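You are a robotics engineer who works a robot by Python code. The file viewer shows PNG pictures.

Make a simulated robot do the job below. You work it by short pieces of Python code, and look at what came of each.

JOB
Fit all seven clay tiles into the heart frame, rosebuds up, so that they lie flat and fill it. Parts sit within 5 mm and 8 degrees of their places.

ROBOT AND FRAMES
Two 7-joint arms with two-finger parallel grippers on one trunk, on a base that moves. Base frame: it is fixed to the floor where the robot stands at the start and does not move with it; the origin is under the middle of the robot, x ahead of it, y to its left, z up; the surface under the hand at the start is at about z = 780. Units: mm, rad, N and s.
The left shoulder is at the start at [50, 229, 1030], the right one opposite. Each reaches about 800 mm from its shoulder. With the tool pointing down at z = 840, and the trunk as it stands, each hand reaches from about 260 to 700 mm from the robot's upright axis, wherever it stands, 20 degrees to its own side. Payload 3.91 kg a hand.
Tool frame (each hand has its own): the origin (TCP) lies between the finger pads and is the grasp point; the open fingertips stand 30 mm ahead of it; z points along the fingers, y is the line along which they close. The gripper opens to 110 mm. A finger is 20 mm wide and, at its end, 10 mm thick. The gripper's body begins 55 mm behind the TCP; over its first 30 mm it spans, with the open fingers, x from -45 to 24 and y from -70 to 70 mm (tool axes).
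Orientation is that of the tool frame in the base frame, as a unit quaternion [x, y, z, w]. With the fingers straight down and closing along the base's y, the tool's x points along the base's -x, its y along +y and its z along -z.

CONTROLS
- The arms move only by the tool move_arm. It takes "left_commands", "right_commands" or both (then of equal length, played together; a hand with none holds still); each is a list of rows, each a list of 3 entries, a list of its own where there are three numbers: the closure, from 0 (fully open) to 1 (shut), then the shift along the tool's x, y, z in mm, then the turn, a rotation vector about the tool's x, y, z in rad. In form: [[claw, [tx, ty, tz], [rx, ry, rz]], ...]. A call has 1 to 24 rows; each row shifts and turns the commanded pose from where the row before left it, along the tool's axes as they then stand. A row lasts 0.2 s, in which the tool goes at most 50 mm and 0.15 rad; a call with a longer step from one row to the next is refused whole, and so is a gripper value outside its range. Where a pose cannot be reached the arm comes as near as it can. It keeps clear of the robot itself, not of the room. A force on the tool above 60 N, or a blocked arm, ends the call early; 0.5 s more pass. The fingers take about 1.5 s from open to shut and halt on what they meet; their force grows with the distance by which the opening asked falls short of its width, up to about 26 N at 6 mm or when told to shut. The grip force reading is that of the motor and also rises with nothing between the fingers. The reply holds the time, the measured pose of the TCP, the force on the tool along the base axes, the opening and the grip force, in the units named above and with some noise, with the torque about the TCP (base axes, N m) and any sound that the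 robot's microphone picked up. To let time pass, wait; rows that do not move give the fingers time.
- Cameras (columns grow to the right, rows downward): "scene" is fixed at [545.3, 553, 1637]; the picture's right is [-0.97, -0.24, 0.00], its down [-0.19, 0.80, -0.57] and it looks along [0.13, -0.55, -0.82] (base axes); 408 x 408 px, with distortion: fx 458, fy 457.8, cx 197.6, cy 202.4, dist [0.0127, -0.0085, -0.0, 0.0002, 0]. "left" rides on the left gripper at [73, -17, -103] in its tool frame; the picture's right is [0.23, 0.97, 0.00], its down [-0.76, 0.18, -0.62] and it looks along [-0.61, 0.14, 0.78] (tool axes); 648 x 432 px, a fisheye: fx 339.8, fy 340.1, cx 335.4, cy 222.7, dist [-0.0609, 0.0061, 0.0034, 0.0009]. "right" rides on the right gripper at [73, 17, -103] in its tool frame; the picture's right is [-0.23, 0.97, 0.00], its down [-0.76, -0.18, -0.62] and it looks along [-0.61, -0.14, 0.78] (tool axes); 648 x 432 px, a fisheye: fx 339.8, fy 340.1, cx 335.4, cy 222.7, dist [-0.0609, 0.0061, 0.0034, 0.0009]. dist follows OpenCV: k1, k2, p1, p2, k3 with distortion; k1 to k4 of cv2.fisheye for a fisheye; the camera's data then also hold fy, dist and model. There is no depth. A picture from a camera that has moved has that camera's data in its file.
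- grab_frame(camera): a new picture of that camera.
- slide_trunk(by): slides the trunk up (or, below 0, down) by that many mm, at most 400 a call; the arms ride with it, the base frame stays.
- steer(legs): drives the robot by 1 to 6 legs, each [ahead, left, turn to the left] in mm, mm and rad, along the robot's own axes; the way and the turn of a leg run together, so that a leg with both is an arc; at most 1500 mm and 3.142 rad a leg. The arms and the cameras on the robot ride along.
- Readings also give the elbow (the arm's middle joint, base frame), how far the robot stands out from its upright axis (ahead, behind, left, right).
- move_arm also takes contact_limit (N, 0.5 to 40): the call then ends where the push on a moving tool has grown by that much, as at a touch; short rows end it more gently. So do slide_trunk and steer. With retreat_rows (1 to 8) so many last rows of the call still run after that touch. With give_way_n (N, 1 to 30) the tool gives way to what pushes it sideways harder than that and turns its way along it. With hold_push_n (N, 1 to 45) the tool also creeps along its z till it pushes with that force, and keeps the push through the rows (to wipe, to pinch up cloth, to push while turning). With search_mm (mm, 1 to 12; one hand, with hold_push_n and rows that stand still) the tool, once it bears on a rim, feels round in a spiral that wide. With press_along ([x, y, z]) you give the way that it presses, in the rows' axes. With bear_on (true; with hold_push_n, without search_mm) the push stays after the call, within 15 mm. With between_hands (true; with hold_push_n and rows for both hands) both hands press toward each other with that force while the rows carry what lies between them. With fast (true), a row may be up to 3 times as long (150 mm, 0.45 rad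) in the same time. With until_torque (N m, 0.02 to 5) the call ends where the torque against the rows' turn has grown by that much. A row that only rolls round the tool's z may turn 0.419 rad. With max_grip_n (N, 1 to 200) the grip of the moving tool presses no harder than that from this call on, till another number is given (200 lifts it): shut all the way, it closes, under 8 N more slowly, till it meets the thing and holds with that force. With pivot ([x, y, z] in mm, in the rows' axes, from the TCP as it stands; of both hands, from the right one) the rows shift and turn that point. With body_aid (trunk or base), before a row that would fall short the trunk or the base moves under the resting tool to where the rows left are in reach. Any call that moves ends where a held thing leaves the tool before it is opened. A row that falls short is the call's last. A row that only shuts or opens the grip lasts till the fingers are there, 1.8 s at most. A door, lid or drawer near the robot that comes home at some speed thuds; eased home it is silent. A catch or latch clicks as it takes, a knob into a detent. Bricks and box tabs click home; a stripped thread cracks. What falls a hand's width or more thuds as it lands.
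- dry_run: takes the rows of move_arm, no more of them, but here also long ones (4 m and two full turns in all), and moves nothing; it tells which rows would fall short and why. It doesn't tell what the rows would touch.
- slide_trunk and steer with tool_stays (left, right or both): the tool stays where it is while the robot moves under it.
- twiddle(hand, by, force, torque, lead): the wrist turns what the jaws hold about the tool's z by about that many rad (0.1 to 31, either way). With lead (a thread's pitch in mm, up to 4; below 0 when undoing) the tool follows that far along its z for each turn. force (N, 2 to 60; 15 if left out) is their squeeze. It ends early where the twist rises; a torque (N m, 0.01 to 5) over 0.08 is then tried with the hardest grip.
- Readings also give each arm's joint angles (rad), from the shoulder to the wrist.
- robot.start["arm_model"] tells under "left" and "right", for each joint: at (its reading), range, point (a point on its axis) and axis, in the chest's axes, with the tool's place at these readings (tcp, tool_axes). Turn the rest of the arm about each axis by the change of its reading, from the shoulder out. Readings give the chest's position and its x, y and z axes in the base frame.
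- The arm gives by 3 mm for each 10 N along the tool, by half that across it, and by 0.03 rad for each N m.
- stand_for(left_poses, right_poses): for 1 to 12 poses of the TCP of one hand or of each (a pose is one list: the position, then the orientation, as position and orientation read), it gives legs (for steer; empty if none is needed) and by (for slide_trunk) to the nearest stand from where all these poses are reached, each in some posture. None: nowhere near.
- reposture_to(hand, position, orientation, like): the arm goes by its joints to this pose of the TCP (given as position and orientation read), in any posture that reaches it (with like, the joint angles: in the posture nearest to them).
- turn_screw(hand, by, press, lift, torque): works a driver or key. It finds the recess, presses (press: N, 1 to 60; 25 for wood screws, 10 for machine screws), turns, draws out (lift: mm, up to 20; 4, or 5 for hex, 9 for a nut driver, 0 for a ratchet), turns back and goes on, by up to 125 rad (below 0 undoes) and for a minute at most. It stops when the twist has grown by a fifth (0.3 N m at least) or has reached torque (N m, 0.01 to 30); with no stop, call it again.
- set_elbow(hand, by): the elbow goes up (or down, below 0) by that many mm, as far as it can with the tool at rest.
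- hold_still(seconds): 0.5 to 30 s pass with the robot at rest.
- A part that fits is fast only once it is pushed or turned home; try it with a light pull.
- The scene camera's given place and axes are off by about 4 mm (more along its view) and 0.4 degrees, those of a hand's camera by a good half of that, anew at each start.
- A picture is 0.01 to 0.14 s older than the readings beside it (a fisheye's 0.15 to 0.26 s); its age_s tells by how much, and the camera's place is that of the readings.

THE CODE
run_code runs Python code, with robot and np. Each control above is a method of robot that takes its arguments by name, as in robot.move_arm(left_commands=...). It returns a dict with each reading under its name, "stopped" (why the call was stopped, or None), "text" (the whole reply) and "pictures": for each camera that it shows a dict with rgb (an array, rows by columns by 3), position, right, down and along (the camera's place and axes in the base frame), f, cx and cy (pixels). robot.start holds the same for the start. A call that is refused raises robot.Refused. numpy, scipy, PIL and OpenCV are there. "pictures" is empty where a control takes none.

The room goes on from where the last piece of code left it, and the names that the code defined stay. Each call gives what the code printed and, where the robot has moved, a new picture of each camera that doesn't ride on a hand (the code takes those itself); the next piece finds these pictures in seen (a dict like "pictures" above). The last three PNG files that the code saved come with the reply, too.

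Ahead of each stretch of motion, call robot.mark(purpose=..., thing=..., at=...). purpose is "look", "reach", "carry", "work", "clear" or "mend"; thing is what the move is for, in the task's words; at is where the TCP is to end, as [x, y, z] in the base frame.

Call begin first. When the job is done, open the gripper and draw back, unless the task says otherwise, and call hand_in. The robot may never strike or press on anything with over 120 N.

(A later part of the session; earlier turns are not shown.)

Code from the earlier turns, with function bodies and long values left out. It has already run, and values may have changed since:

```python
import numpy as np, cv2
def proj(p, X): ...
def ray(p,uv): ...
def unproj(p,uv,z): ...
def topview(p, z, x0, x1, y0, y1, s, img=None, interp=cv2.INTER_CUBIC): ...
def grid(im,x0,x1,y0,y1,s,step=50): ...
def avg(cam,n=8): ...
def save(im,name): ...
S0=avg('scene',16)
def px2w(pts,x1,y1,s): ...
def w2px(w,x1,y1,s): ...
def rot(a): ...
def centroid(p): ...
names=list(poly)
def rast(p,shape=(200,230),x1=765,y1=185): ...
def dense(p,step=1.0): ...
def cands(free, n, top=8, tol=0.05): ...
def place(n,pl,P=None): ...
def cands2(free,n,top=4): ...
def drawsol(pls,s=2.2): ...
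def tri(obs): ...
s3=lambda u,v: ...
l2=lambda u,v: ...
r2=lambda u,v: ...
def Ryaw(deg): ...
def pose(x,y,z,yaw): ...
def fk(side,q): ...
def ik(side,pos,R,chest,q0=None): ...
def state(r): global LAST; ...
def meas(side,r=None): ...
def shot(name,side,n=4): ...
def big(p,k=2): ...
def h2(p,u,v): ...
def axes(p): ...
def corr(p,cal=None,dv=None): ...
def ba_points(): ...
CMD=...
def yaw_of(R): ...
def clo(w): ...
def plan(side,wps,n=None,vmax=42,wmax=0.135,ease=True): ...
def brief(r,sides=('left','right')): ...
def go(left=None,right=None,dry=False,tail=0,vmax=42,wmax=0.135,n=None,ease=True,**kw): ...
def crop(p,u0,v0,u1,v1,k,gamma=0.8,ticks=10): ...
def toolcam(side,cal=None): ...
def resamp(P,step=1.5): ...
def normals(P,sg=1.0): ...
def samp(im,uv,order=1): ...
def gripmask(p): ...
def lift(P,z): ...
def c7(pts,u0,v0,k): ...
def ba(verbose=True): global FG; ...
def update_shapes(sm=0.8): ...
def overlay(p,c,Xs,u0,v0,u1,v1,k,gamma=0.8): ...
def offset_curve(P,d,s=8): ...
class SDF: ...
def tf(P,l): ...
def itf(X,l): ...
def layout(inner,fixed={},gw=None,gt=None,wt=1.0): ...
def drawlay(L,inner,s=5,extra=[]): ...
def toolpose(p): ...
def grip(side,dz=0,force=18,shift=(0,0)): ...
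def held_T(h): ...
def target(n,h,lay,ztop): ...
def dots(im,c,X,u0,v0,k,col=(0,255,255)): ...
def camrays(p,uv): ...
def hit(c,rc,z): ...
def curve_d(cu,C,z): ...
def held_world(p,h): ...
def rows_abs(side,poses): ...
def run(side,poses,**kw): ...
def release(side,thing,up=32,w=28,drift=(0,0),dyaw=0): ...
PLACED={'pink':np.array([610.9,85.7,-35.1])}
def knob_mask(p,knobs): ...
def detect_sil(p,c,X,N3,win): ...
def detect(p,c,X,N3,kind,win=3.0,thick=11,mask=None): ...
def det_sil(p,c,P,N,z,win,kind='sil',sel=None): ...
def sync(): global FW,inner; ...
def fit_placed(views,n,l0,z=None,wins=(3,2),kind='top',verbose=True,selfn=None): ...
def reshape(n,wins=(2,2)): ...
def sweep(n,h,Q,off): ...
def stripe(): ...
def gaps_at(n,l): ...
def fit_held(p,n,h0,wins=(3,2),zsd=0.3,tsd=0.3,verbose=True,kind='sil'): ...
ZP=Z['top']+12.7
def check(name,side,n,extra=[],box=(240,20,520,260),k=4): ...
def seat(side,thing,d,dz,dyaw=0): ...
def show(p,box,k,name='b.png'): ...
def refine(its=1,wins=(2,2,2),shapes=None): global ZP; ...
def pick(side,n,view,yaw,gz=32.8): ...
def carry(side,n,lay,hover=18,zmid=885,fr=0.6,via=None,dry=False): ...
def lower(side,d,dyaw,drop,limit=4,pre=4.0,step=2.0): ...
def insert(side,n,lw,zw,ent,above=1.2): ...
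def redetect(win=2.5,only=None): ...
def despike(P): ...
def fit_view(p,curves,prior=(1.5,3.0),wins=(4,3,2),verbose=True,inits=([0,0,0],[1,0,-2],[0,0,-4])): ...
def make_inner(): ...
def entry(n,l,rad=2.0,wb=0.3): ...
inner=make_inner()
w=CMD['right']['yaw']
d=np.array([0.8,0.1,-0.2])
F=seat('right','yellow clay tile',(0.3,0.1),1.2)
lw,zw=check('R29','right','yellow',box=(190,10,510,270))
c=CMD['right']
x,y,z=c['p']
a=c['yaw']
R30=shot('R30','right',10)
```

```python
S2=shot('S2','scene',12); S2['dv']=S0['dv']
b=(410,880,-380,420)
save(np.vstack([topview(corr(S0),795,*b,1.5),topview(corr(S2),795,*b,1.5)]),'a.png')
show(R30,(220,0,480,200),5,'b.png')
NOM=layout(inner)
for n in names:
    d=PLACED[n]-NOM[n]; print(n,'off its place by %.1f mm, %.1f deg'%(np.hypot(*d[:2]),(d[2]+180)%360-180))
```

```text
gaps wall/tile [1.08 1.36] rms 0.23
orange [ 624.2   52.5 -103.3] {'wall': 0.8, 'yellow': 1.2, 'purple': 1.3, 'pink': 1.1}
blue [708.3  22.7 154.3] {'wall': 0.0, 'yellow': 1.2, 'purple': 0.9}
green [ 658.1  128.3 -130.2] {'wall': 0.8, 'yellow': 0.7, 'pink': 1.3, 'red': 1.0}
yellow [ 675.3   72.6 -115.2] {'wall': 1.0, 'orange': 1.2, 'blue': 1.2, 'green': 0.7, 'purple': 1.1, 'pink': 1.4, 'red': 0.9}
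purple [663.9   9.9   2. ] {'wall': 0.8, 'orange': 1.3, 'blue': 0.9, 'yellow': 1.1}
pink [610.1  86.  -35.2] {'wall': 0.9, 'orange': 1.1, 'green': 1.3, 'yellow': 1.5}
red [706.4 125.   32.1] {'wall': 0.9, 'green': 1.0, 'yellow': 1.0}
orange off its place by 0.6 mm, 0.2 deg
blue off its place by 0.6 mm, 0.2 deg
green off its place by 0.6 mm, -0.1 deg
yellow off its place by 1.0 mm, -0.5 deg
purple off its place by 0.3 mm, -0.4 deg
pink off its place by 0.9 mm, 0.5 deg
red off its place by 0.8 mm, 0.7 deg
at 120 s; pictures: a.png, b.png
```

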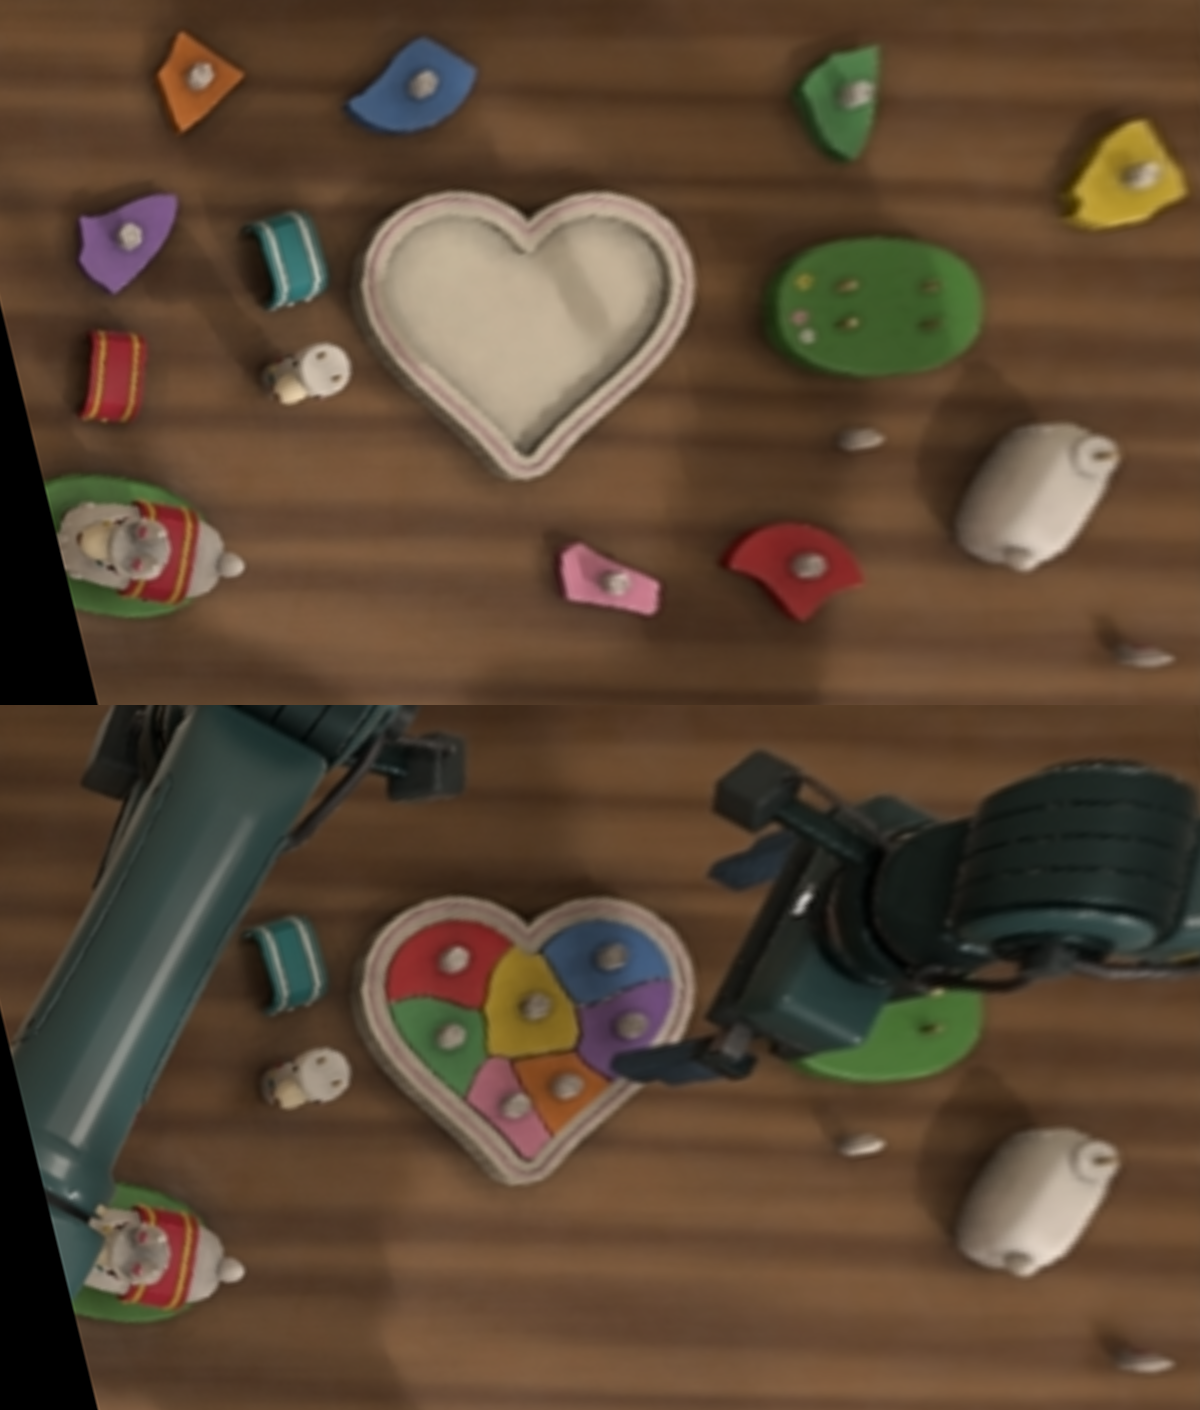

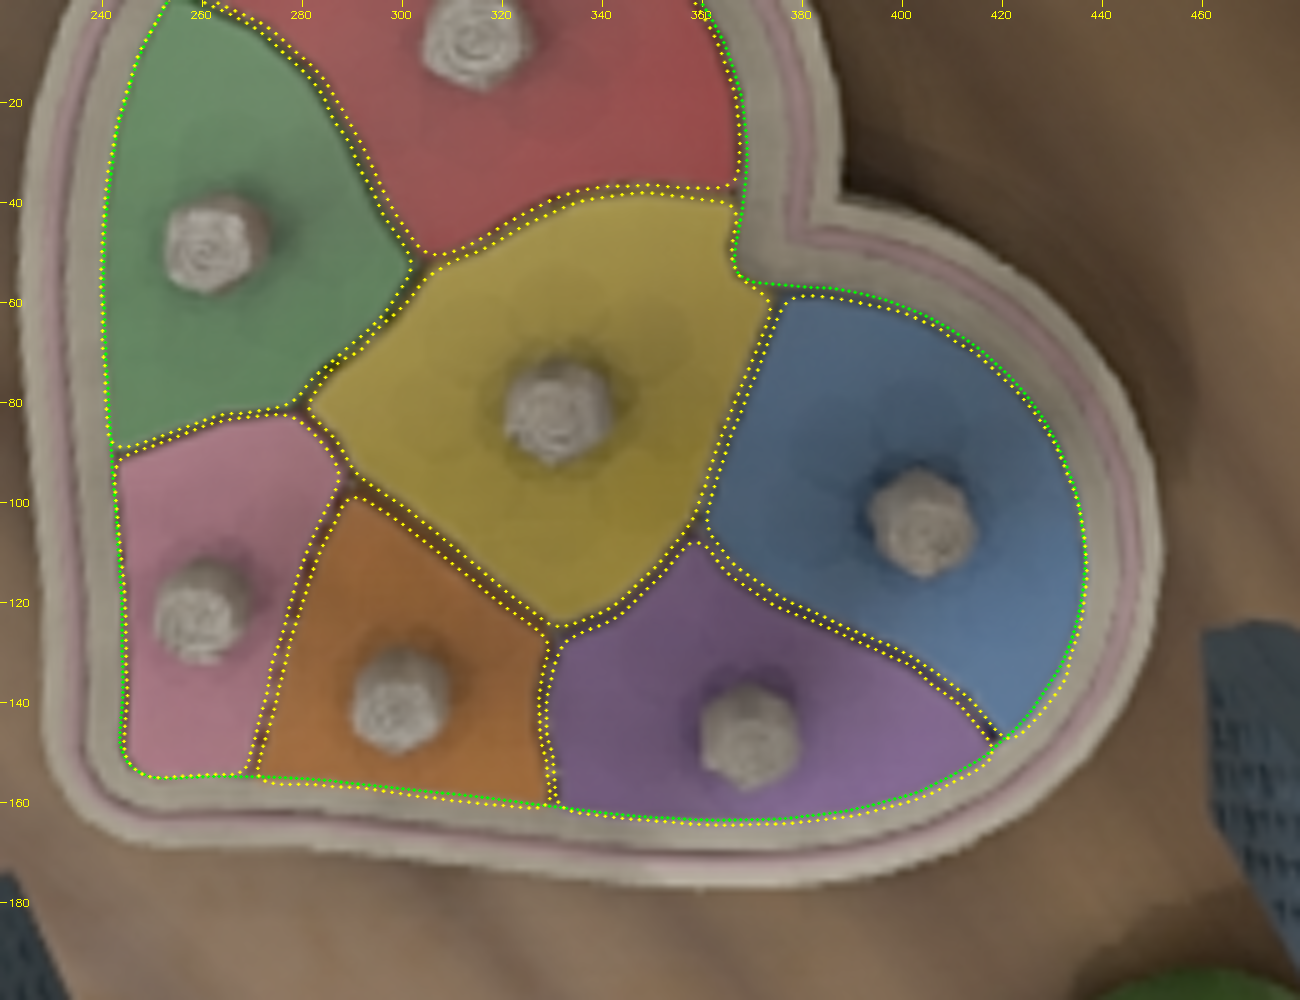

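Request:
hand_in()

```text
Handed in.
```

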